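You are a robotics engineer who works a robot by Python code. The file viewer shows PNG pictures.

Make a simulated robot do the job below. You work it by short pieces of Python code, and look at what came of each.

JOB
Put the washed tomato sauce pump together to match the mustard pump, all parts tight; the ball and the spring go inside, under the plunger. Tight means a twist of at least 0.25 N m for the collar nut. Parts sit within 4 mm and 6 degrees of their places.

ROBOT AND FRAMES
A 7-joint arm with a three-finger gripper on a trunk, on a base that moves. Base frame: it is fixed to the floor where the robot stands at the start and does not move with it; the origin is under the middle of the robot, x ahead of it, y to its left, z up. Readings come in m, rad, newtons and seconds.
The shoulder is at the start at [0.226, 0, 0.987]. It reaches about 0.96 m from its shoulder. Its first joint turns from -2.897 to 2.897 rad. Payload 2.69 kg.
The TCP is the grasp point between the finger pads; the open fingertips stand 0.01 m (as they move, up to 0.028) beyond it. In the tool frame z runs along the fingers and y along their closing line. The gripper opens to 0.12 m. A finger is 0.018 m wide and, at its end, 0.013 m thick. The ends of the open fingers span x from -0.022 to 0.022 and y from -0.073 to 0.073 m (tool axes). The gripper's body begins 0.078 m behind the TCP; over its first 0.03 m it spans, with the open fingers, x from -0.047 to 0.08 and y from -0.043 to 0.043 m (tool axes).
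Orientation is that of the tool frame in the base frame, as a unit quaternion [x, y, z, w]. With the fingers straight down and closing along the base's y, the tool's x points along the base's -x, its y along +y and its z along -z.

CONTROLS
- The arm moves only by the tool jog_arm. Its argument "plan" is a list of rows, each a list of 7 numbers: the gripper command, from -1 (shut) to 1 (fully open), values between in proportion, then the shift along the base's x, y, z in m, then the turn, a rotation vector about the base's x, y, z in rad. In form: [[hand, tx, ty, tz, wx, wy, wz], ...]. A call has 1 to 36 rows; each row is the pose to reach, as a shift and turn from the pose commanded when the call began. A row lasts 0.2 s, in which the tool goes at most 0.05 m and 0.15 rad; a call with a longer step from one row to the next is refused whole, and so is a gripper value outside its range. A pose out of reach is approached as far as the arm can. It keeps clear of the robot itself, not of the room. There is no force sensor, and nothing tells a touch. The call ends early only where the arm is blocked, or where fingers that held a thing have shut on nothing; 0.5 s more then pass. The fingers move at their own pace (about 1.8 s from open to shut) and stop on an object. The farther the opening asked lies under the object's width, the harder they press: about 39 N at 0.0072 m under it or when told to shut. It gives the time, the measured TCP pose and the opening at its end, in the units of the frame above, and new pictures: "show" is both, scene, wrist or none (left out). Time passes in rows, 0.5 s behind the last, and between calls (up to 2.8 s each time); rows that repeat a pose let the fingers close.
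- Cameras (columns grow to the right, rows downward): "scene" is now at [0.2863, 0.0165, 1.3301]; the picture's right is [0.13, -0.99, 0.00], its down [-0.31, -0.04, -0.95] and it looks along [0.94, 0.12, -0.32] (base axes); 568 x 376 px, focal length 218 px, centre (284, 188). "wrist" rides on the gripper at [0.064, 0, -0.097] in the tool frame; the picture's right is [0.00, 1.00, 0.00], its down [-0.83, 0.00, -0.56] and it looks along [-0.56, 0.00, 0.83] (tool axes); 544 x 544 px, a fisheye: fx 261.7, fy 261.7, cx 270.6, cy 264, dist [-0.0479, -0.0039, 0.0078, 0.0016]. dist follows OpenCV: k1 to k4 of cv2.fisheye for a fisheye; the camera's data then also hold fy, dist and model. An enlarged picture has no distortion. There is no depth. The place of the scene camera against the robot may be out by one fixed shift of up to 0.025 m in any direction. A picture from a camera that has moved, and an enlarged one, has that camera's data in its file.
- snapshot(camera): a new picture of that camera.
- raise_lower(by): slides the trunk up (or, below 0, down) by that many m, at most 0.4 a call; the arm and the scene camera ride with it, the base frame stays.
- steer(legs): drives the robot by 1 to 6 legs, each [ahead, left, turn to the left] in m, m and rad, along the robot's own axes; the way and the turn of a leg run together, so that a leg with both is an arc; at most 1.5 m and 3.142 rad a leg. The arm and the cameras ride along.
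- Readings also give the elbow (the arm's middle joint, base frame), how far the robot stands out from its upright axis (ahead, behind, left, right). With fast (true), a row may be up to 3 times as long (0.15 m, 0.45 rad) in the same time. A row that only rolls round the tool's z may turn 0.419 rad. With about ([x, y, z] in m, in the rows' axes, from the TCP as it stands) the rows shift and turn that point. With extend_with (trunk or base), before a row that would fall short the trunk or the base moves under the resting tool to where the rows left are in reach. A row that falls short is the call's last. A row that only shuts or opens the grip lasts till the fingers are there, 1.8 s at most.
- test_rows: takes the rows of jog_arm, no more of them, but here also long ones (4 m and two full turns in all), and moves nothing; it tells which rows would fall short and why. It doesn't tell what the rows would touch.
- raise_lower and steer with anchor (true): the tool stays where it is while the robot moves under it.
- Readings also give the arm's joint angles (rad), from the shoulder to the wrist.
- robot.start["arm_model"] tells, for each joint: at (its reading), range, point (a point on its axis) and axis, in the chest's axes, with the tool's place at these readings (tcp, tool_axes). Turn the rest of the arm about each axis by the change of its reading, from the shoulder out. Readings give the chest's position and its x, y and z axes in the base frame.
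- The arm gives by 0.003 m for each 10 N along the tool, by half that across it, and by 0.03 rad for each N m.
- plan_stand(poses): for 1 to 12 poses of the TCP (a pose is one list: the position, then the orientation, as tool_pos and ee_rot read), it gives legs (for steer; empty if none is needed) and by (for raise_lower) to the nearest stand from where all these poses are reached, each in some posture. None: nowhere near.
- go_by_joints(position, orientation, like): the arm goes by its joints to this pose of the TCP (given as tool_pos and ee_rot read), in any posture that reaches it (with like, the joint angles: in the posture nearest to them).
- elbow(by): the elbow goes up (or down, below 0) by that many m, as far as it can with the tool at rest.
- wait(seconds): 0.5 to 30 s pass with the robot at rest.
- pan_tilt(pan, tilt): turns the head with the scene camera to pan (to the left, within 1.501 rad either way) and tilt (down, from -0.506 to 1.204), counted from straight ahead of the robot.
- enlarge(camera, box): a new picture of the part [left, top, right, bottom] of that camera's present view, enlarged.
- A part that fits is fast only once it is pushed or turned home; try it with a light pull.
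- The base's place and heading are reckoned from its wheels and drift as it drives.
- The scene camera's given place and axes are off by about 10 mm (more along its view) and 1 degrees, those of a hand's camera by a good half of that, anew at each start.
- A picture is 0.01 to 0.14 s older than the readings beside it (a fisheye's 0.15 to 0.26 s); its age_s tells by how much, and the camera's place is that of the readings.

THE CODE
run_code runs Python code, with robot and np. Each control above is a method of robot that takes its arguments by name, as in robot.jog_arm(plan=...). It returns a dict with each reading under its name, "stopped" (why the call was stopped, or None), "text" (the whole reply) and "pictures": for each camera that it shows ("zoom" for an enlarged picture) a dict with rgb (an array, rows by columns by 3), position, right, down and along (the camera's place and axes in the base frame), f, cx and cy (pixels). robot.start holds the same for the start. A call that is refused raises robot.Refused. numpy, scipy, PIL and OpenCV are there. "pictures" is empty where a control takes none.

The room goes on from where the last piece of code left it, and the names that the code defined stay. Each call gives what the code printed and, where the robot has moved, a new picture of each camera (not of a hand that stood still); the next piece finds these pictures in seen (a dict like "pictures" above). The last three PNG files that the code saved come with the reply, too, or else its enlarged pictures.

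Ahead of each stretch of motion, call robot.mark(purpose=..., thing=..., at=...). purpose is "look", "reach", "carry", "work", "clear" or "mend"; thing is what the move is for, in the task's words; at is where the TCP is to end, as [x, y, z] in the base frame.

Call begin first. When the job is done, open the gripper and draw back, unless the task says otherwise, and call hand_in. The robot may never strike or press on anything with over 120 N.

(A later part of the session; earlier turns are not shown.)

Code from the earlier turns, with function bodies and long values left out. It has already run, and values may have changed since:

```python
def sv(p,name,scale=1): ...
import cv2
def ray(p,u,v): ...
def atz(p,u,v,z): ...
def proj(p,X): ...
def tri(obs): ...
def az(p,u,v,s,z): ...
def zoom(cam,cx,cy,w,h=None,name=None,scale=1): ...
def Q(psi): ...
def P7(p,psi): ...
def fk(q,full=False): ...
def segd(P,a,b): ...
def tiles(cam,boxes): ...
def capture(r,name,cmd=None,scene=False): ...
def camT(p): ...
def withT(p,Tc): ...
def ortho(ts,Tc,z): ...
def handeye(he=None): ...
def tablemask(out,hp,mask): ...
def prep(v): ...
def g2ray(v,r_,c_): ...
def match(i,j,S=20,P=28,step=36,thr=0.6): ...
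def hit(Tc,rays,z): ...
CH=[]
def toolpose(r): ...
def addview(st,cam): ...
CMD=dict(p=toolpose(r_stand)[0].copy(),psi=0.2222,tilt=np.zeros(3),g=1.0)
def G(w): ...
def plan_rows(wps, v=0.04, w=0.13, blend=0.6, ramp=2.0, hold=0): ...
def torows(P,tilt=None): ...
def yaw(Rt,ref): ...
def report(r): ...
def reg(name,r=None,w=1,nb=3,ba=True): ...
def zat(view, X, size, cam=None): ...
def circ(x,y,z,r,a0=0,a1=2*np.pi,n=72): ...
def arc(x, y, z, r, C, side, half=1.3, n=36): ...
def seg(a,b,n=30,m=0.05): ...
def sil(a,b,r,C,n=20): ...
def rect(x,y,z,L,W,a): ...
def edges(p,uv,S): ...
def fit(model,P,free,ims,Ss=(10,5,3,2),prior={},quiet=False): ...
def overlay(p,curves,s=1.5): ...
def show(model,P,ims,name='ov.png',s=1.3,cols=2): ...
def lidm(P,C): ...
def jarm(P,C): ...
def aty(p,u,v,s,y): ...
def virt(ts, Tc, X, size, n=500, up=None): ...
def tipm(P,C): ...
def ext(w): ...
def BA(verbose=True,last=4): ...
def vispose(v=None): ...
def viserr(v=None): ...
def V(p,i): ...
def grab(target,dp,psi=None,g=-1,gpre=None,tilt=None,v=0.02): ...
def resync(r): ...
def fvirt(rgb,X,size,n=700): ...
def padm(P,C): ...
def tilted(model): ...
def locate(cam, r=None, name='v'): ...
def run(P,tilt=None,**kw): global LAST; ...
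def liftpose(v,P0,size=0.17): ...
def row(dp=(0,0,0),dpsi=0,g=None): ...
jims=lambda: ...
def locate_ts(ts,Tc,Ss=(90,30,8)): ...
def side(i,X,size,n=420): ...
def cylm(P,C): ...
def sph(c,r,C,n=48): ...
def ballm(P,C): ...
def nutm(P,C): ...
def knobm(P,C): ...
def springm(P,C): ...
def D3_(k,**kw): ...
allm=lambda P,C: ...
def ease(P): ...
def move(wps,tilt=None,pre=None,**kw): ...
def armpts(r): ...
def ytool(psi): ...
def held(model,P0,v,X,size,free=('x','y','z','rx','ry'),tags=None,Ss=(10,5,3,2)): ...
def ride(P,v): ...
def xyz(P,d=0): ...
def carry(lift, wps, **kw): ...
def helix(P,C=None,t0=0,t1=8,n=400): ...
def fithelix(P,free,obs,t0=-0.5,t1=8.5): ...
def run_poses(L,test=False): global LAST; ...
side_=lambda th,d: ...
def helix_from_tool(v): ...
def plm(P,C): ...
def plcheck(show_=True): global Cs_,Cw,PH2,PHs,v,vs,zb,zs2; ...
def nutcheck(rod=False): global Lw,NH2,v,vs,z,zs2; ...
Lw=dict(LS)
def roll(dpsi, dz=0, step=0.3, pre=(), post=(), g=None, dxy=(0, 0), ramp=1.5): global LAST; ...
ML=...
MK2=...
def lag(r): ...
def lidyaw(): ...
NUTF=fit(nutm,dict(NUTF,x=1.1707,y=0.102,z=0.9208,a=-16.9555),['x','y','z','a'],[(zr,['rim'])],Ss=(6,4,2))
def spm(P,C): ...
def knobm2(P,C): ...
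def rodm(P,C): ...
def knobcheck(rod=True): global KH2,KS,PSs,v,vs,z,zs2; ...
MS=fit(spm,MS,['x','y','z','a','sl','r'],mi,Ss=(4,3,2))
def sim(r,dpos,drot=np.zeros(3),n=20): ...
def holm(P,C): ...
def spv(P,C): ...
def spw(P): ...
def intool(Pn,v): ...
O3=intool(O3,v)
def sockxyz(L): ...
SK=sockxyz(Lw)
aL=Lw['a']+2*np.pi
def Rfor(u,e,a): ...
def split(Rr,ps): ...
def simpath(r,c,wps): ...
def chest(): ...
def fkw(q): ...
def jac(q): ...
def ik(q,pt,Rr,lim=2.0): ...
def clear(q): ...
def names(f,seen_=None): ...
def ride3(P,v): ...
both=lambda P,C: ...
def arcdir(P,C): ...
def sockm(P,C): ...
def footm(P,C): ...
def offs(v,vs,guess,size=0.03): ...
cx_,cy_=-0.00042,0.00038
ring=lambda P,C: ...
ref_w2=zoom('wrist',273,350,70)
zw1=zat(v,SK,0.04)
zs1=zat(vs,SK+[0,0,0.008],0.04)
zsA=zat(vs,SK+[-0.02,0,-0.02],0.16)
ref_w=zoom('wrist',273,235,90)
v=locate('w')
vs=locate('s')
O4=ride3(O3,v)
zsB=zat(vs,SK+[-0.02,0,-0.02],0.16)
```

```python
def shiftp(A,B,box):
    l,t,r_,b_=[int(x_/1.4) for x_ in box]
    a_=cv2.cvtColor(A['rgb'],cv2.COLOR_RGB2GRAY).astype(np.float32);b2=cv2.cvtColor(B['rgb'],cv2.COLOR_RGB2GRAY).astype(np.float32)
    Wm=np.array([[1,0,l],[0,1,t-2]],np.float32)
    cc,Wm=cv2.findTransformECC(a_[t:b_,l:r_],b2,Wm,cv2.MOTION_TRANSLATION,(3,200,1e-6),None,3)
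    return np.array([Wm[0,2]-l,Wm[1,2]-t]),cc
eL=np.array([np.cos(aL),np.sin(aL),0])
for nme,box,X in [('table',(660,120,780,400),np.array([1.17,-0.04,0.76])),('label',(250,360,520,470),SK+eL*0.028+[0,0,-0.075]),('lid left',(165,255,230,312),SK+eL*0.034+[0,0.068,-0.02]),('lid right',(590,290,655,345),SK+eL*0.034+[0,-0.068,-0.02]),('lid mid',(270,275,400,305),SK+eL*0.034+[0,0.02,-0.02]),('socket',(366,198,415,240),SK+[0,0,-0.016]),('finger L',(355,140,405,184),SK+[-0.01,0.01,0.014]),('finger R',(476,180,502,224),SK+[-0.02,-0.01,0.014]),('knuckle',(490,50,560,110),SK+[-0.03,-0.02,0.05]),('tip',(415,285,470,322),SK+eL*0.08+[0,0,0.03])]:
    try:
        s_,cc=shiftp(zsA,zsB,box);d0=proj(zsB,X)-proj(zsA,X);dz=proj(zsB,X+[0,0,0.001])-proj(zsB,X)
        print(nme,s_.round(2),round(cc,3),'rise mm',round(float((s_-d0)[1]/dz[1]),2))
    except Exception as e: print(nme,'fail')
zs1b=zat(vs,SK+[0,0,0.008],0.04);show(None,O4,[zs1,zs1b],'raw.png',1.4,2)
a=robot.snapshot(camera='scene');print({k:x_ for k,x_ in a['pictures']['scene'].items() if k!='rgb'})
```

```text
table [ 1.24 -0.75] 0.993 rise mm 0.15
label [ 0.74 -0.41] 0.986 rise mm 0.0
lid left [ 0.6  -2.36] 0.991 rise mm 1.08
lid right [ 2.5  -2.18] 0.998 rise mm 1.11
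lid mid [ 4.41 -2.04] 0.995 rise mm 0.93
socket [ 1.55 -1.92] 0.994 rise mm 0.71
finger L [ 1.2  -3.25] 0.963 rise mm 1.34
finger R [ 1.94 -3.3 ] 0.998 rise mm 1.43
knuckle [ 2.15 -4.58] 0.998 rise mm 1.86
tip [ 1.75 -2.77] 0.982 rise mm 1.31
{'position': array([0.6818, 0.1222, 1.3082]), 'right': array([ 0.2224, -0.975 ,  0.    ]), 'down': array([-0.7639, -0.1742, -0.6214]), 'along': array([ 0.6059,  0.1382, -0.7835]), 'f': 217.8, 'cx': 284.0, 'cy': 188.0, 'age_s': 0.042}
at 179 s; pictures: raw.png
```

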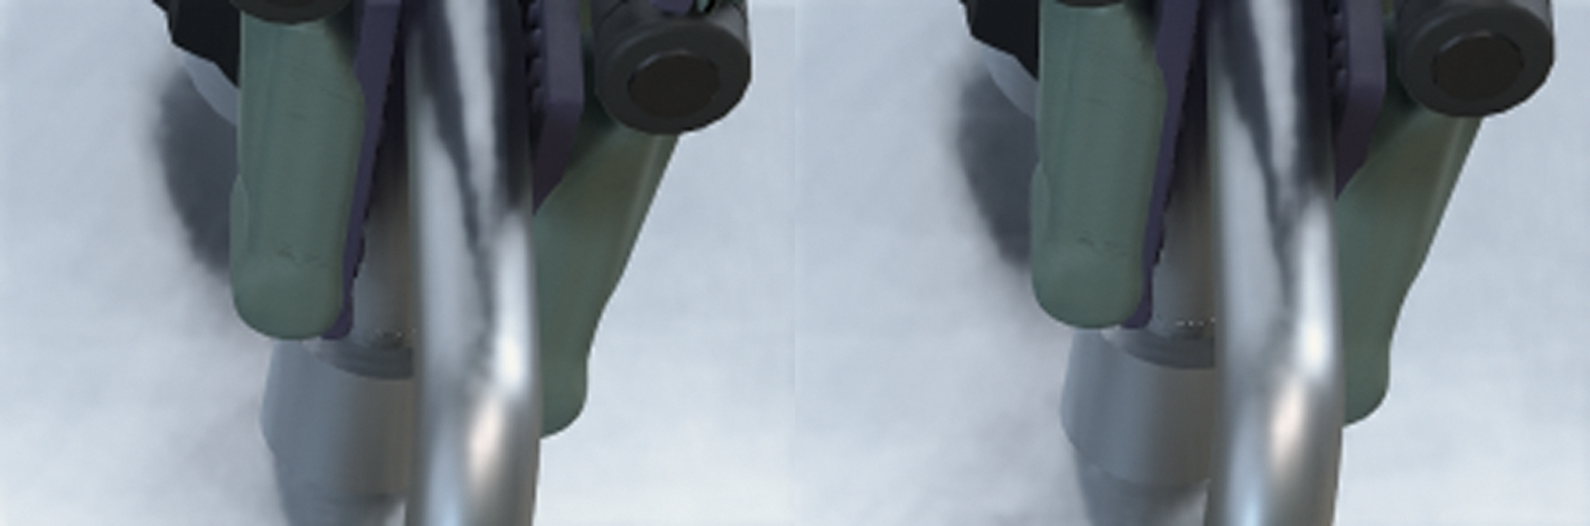

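```python
r=robot.wait(seconds=0.5);CH.append(r);LAST=r;report(r)
v=locate('w');vs=locate('s');dp,dr=viserr(v)
O4=ride3(O3,v);print(((xyz(O4,O4['h'])-SK)*1000).round(2),'corner z',O4['z'],MS['z'],O4['a'],O4['rx'],O4['ry'])
zsB=zat(vs,SK+[-0.02,0,-0.02],0.16)
show(None,O4,[ref_w,zoom('wrist',273,235,90)],'cmp.png',1.3,2)
PATCH=[('table',(660,120,780,400),np.array([1.17,-0.04,0.76])),('label',(250,360,520,470),SK+eL*0.028+[0,0,-0.075]),('lid left',(165,255,230,312),SK+eL*0.034+[0,0.068,-0.02]),('lid right',(590,290,655,345),SK+eL*0.034+[0,-0.068,-0.02]),('socket',(366,198,415,240),SK+[0,0,-0.016]),('finger R',(476,180,502,224),SK+[-0.02,-0.01,0.014]),('tip',(415,285,470,322),SK+eL*0.08+[0,0,0.03])]
for nme,box,X in PATCH:
    try:
        s_,cc=shiftp(zsA,zsB,box);d0=proj(zsB,X)-proj(zsA,X);dz=proj(zsB,X+[0,0,0.001])-proj(zsB,X)
        print(nme,s_.round(2),round(cc,3),'rise mm',round(float((s_-d0)[1]/dz[1]),2))
    except Exception as e: print(nme,'fail')
```

```text
t 179.2 stopped None cmd [1.0982 0.095  0.9507] 3.2562 | fk-cmd mm [-0.7 -0.9 -0.4] read-cmd [ 0.6  0.1 -0.9] rot mrad [ 0.2  2.2 -3.6]
  grip 0.0119 q [1.271, 1.808, -1.333, 1.929, 1.864, -1.7, -2.325] elbow [0.8542, -0.1683, 1.1301] chest [0.5545, 0.0938, 1.0348]
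located w 950 rms mm 0.19 shift [ 1.5  0.8 -1.5]
located s 434 rms mm 0.11 shift [ 0.3 -0.  -0.1]
seen TCP [1.099  0.0946 0.9488] seen-cmd mm [ 0.73 -0.4  -1.9 ] rot mrad [ -6.5 -13.4  -1. ]
[ -0.32  -0.   -17.04] corner z 0.9620512385959761 0.9607823640035055 3.249445446201399 -0.0003903318444767121 0.002324238937291468
table [ 0.92 -0.6 ] 0.994 rise mm 0.15
label [ 0.53 -0.22] 0.992 rise mm -0.01
lid left [ 0.49 -2.71] 0.992 rise mm 1.43
lid right [ 2.65 -2.83] 0.998 rise mm 1.63
socket [ 1.47 -2.2 ] 0.995 rise mm 1.02
finger R [ 1.81 -3.83] 0.998 rise mm 1.86
tip [ 1.81 -3.58] 0.977 rise mm 1.87
at 179 s; pictures: scene, wrist, cmp.png
```

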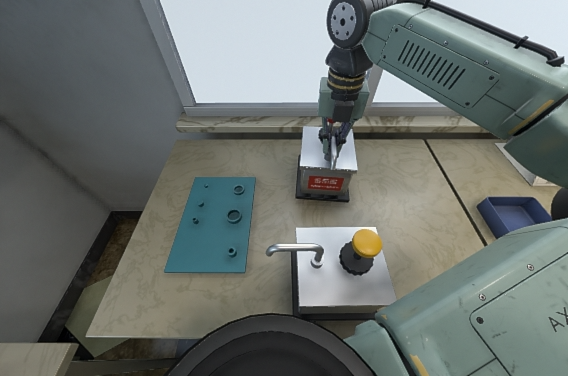

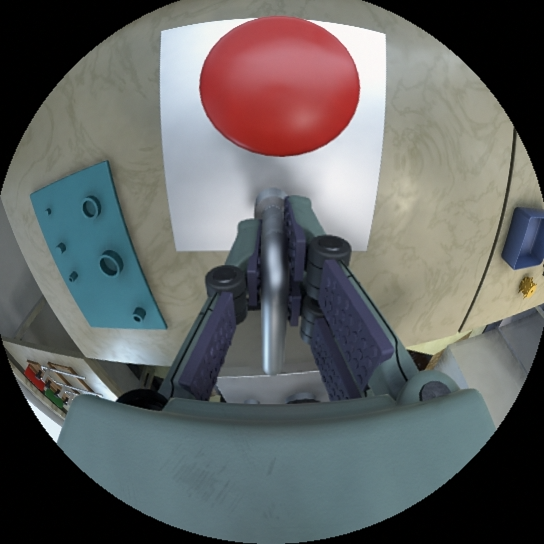

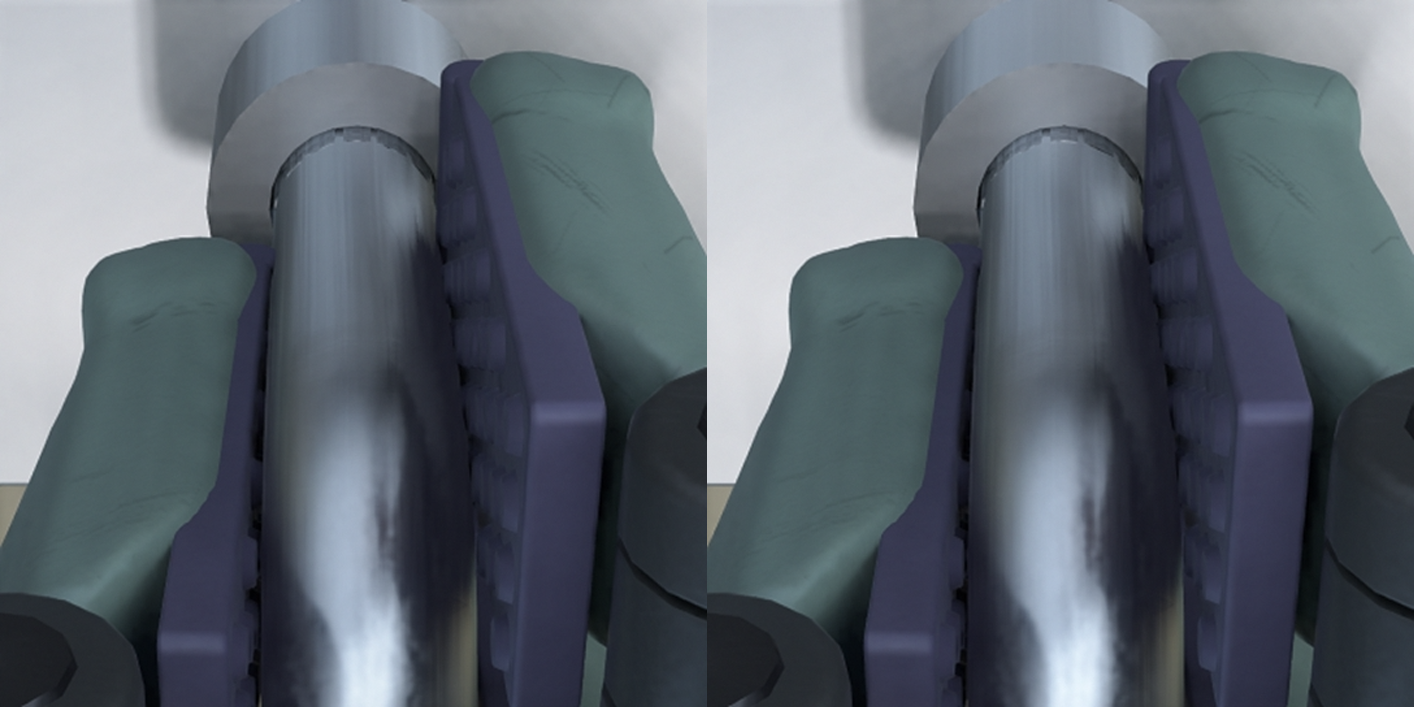

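```python
pF=np.array([1.02,0.088,1.12])
robot.mark(purpose='clear',thing='spout',at=[float(x_) for x_ in pF])
p0=CMD['p'].copy();ps0=CMD['psi'];pl=np.r_[p0[:2],0.9470]
first=[np.r_[pl,ps0,-1],np.r_[pl,ps0,G(0.034)]]
CMD['p']=pl.copy();CMD['g']=G(0.034)
try: P=ease(plan_rows([(pl+[0,0,0.075],ps0,G(0.075)),(pF,ps0,1.0)],v=0.028,ramp=2.0))
finally: CMD['p']=p0;CMD['g']=-1.0
P=np.vstack(first+[P]);print(P.round(4))
r=run(P)
```

```text
[[ 1.0982  0.095   0.947   3.2562 -1.    ]
 [ 1.0982  0.095   0.947   3.2562 -0.4333]
 [ 1.0982  0.095   0.9533  3.2562 -0.3762]
 [ 1.0982  0.095   0.9721  3.2562 -0.2049]
 [ 1.0979  0.0949  0.997   3.2562  0.0219]
 [ 1.094   0.0946  1.0207  3.2562  0.2306]
 [ 1.0822  0.0935  1.0416  3.2562  0.3995]
 [ 1.0669  0.0922  1.0613  3.2562  0.5508]
 [ 1.0512  0.0908  1.0809  3.2562  0.7005]
 [ 1.0356  0.0894  1.1004  3.2562  0.8503]
 [ 1.0239  0.0883  1.1151  3.2562  0.9626]
 [ 1.0204  0.088   1.1195  3.2562  0.9963]
 [ 1.02    0.088   1.12    3.2562  1.    ]]
t 182.5 stopped None cmd [1.02  0.088 1.12 ] 3.2562 | fk-cmd mm [-0.2 -0.4 -0.5] read-cmd [0.9 1.5 0.7] rot mrad [ 1.6 -2.7 -3.3]
  grip 0.1198 q [1.365, 1.984, -0.963, 1.866, 2.171, -1.958, -2.278] elbow [0.8126, -0.164, 1.197] chest [0.5545, 0.0921, 1.0361]
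at 182 s; pictures: scene, wrist
```

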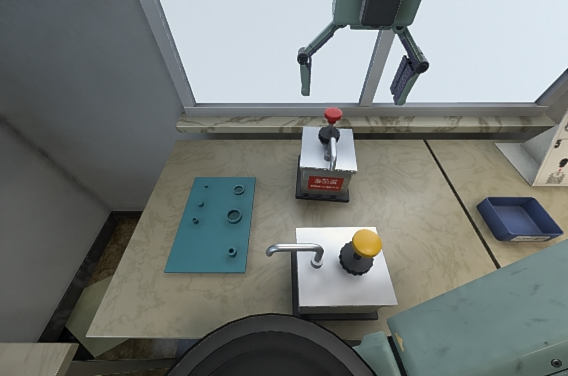

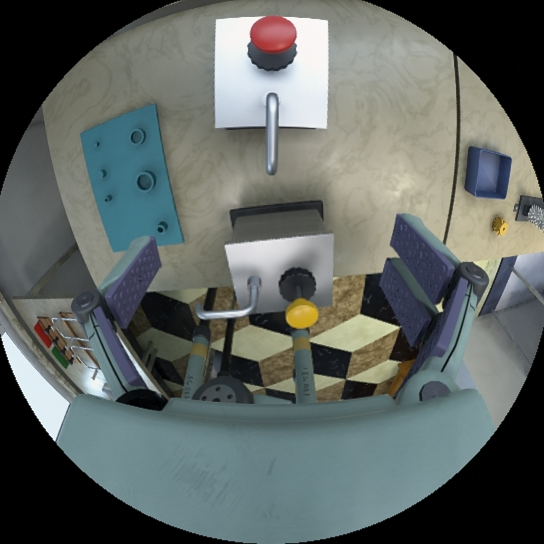

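```python
v=locate('w');vs=locate('s');dp,dr=viserr(v)
cT=np.array([1.125,0.097,0.92]);cM=np.array([0.845,0.075,0.92])
zT=[zat(v,cT,0.24),zat(vs,cT,0.24)];zM=[zat(v,cM,0.26),zat(vs,cM,0.24)]
show(None,O4,zT+zM,'raw.png',1.3,2)
E4=['e0','e1','e2','e3']
LF=fit(tilted(lidm),Lw,['x','y','z','a','rx','ry'],[(z_,E4) for z_ in zT],Ss=(5,3,2))
MLF=fit(tilted(lidm),ML,['x','y','a'],[(zM[1],E4)],Ss=(5,3,2));print('mustard lid before',ML['x'],ML['y'],ML['z'],ML['a'])
sk=sockxyz(LF);S0=dict(MS,x=sk[0],y=sk[1],a=aL,r=0.006)
zS=[zat(v,xyz(S0)+eL*0.035,0.12),zat(vs,xyz(S0,0.02)+eL*0.03,0.1)]
SF=fit(tilted(spm),S0,['y','a'],[(z_,['hor']) for z_ in zS],Ss=(6,3,2))
print('spout - lid heading deg: tomato',np.degrees(SF['a']-LF['a']-2*np.pi),'mustard',np.degrees(MS['a']-ML['a']))
print(NUTF); print(KS)
zK=[zat(v,[LF['x'],LF['y'],0.95],0.11),zat(vs,[LF['x'],LF['y'],0.945],0.11)]
K0=dict(MK2,x=LF['x'],y=LF['y'])
allm=lambda P,C: knobm2(K0,C)+nutm(dict(NUTF,x=LF['x'],y=LF['y']),C)+tilted(spm)(SF,C)+lidm(LF,C)[:4]
show(allm,K0,zK+zS,'ov.png',1.3,2)
show(lambda P,C: knobm2(MK2,C)+spm(MS,C)+lidm(ML,C)[:4],K0,zM,'ovm.png',1.3,2)
```

```text
located w 1297 rms mm 0.18 shift [ 1.5  0.3 -0.1]
located s 430 rms mm 0.1 shift [ 0.2 -0.1 -0.7]
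seen TCP [1.0216 0.0877 1.1193] seen-cmd mm [ 1.63 -0.31 -0.75] rot mrad [ -6.  -21.5  -1.8]
{'x': 1.1705, 'y': 0.1021, 'z': 0.8908, 'a': -3.0351, 'rx': -0.0042, 'ry': -0.0031} median px [0.14, 0.14]
{'x': 0.8546, 'y': 0.0278, 'a': 1.7949} median px [0.14]
mustard lid before 0.8544189025328499 0.027509811846893682 0.8908301746824918 1.7961035125245681
{'y': 0.095, 'a': 3.2465} median px [0.37, 0.53]
spout - lid heading deg: tomato -0.09175734739910822 mustard 0.4540819915976547
{'x': 1.1705410341118263, 'y': 0.10197973685049838, 'z': 0.9208937600698024, 'rx': 0, 'ry': 0, 'rh': 0.006686391212740933, 'ro': 0.0271009481098695, 'ri': 0.02522885346023815, 'a': -16.95668515531595, '_t': array([-0.0002, -0.0002,  0.0098]), '_u': array([ 0.0019,  0.0006, -1.    ]), '_a': np.float64(-15.52636409272376)}
{'x': 1.16999522059923, 'y': 0.10189984732878994, 'z': 1.00294334178737, 'rx': np.float64(0.0001876756564106838), 'ry': np.float64(-0.0042309083017760965), 'r': 0.020628366762081206, 'd1': 0.0018076701810752186, 'd2': 0.011968704194252264, 'rh': 0.010846493356010735, 'h': 0.02756190715000396, '_t': array([0.0004, 0.0002, 0.0103]), '_u': array([ 0.0054, -0.0035, -1.    ])}
at 182 s; pictures: raw.png, ov.png, ovm.png
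```

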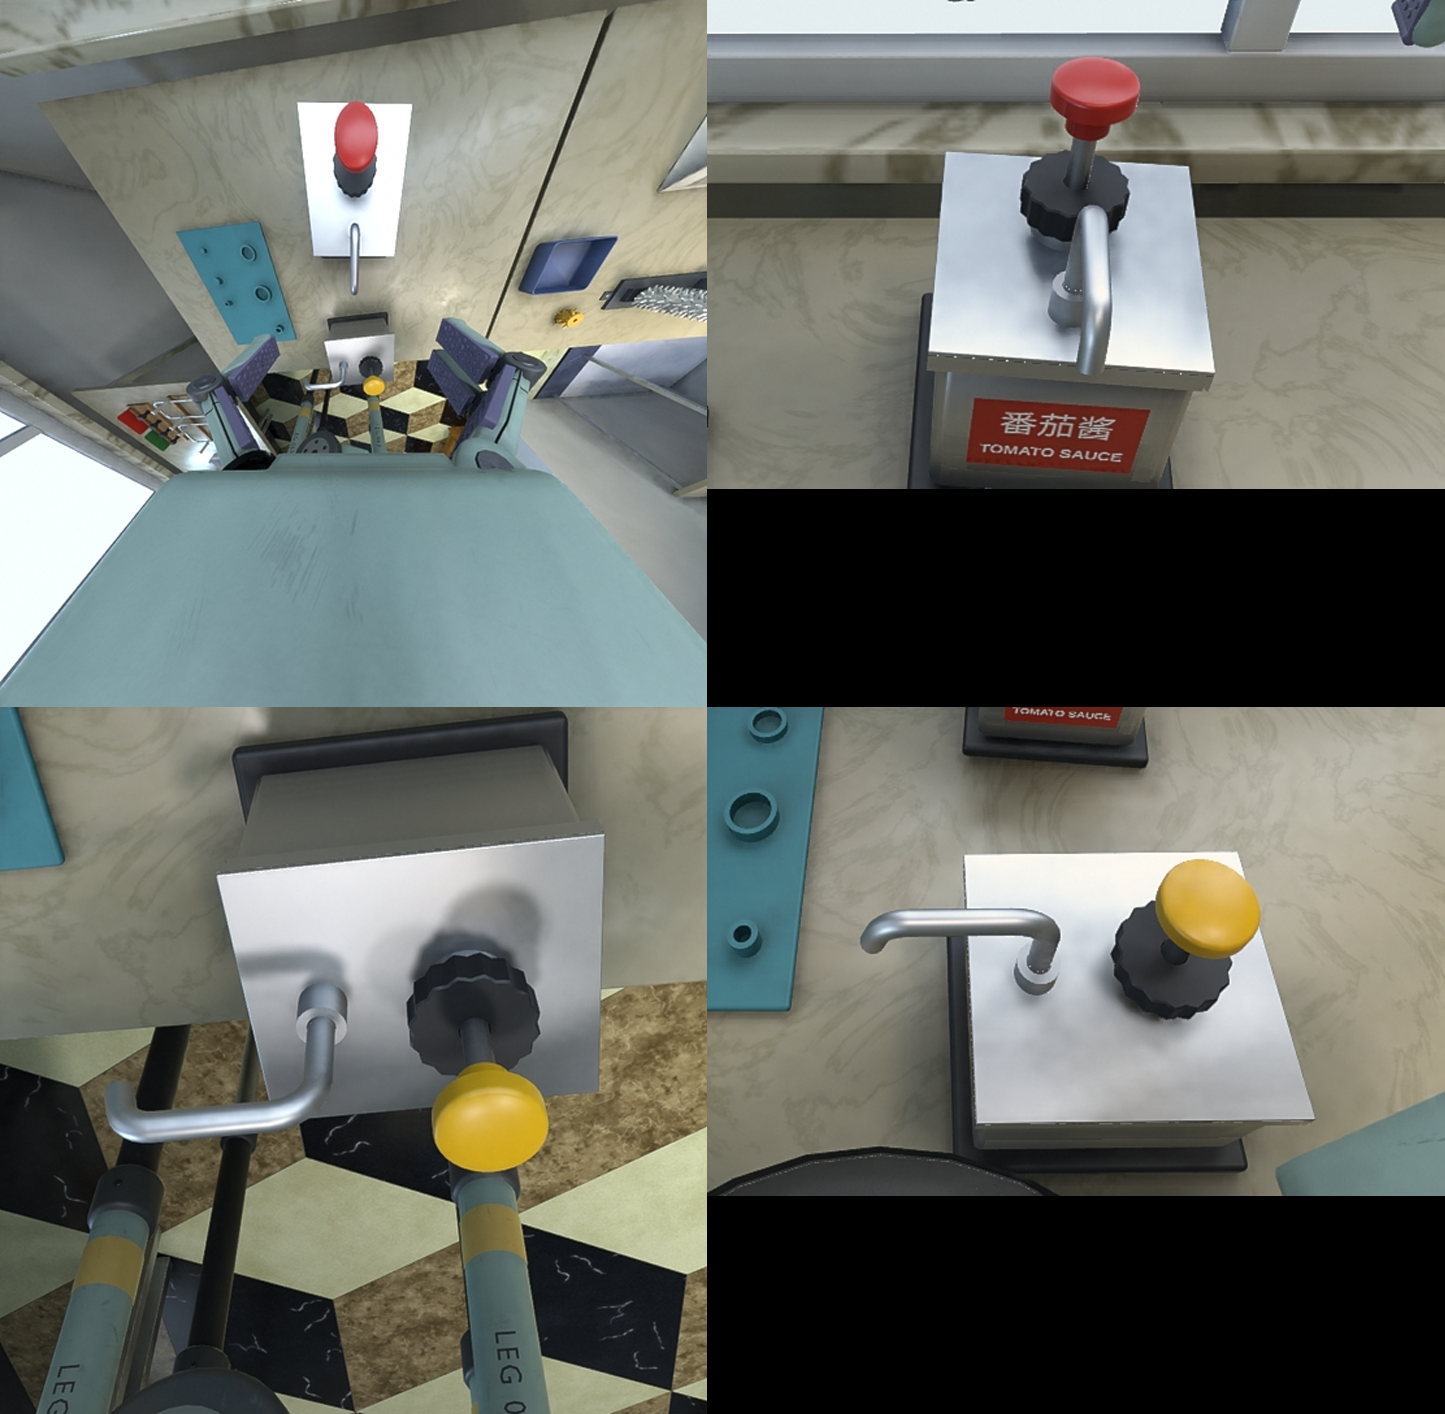

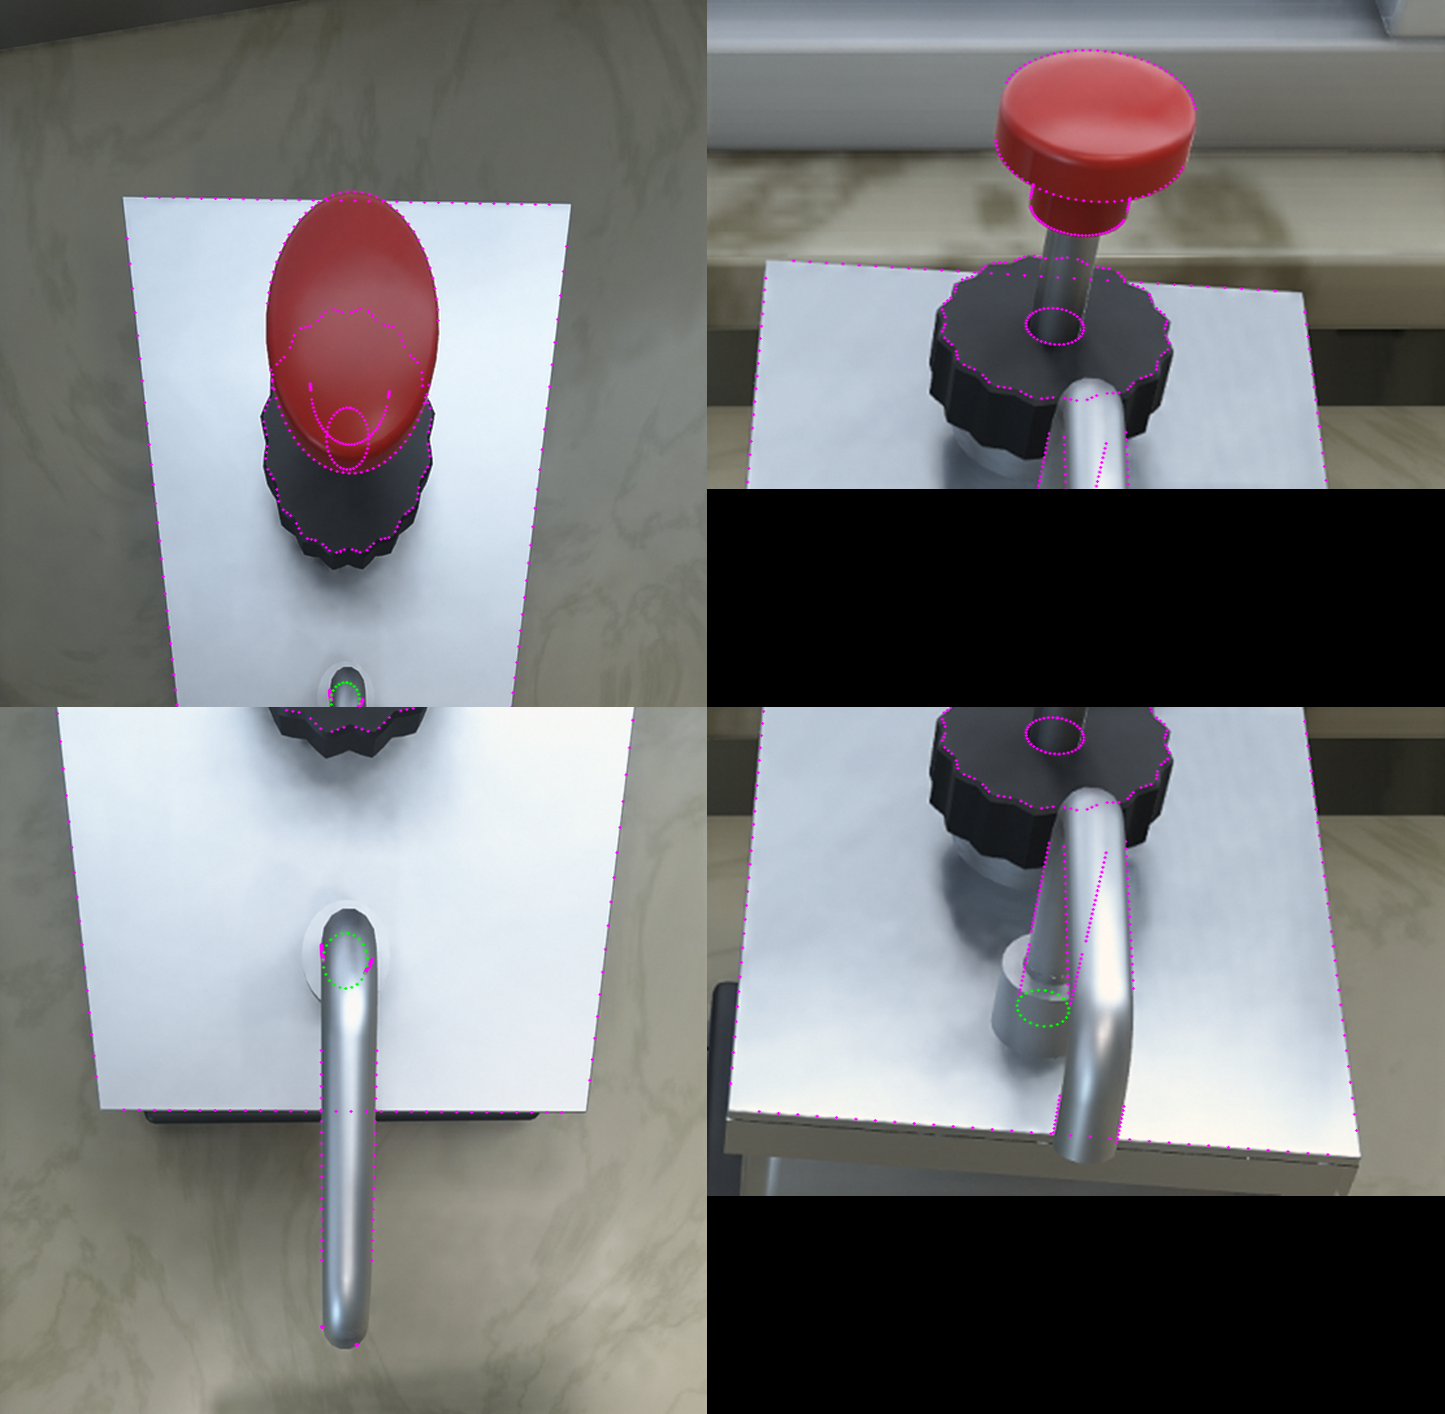

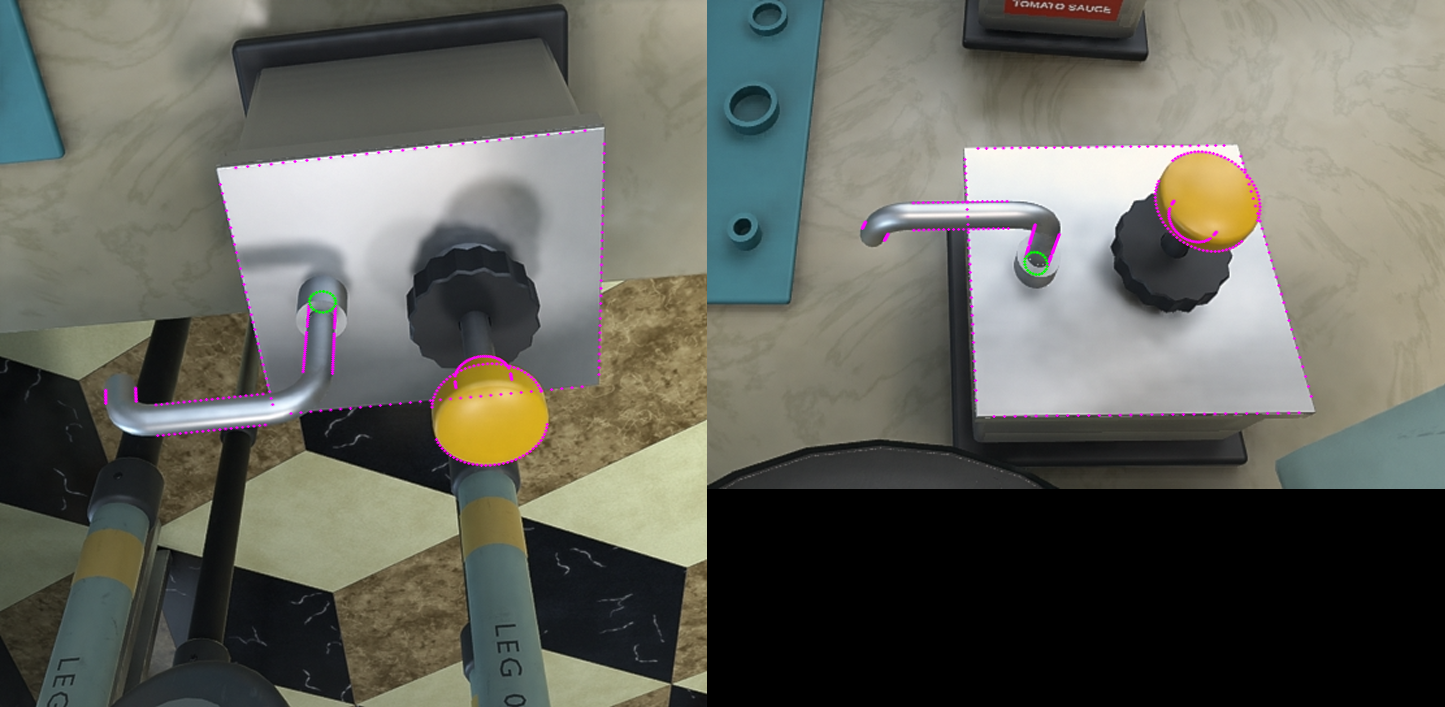

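Request:
hand_in()

```text
Handed in.
```

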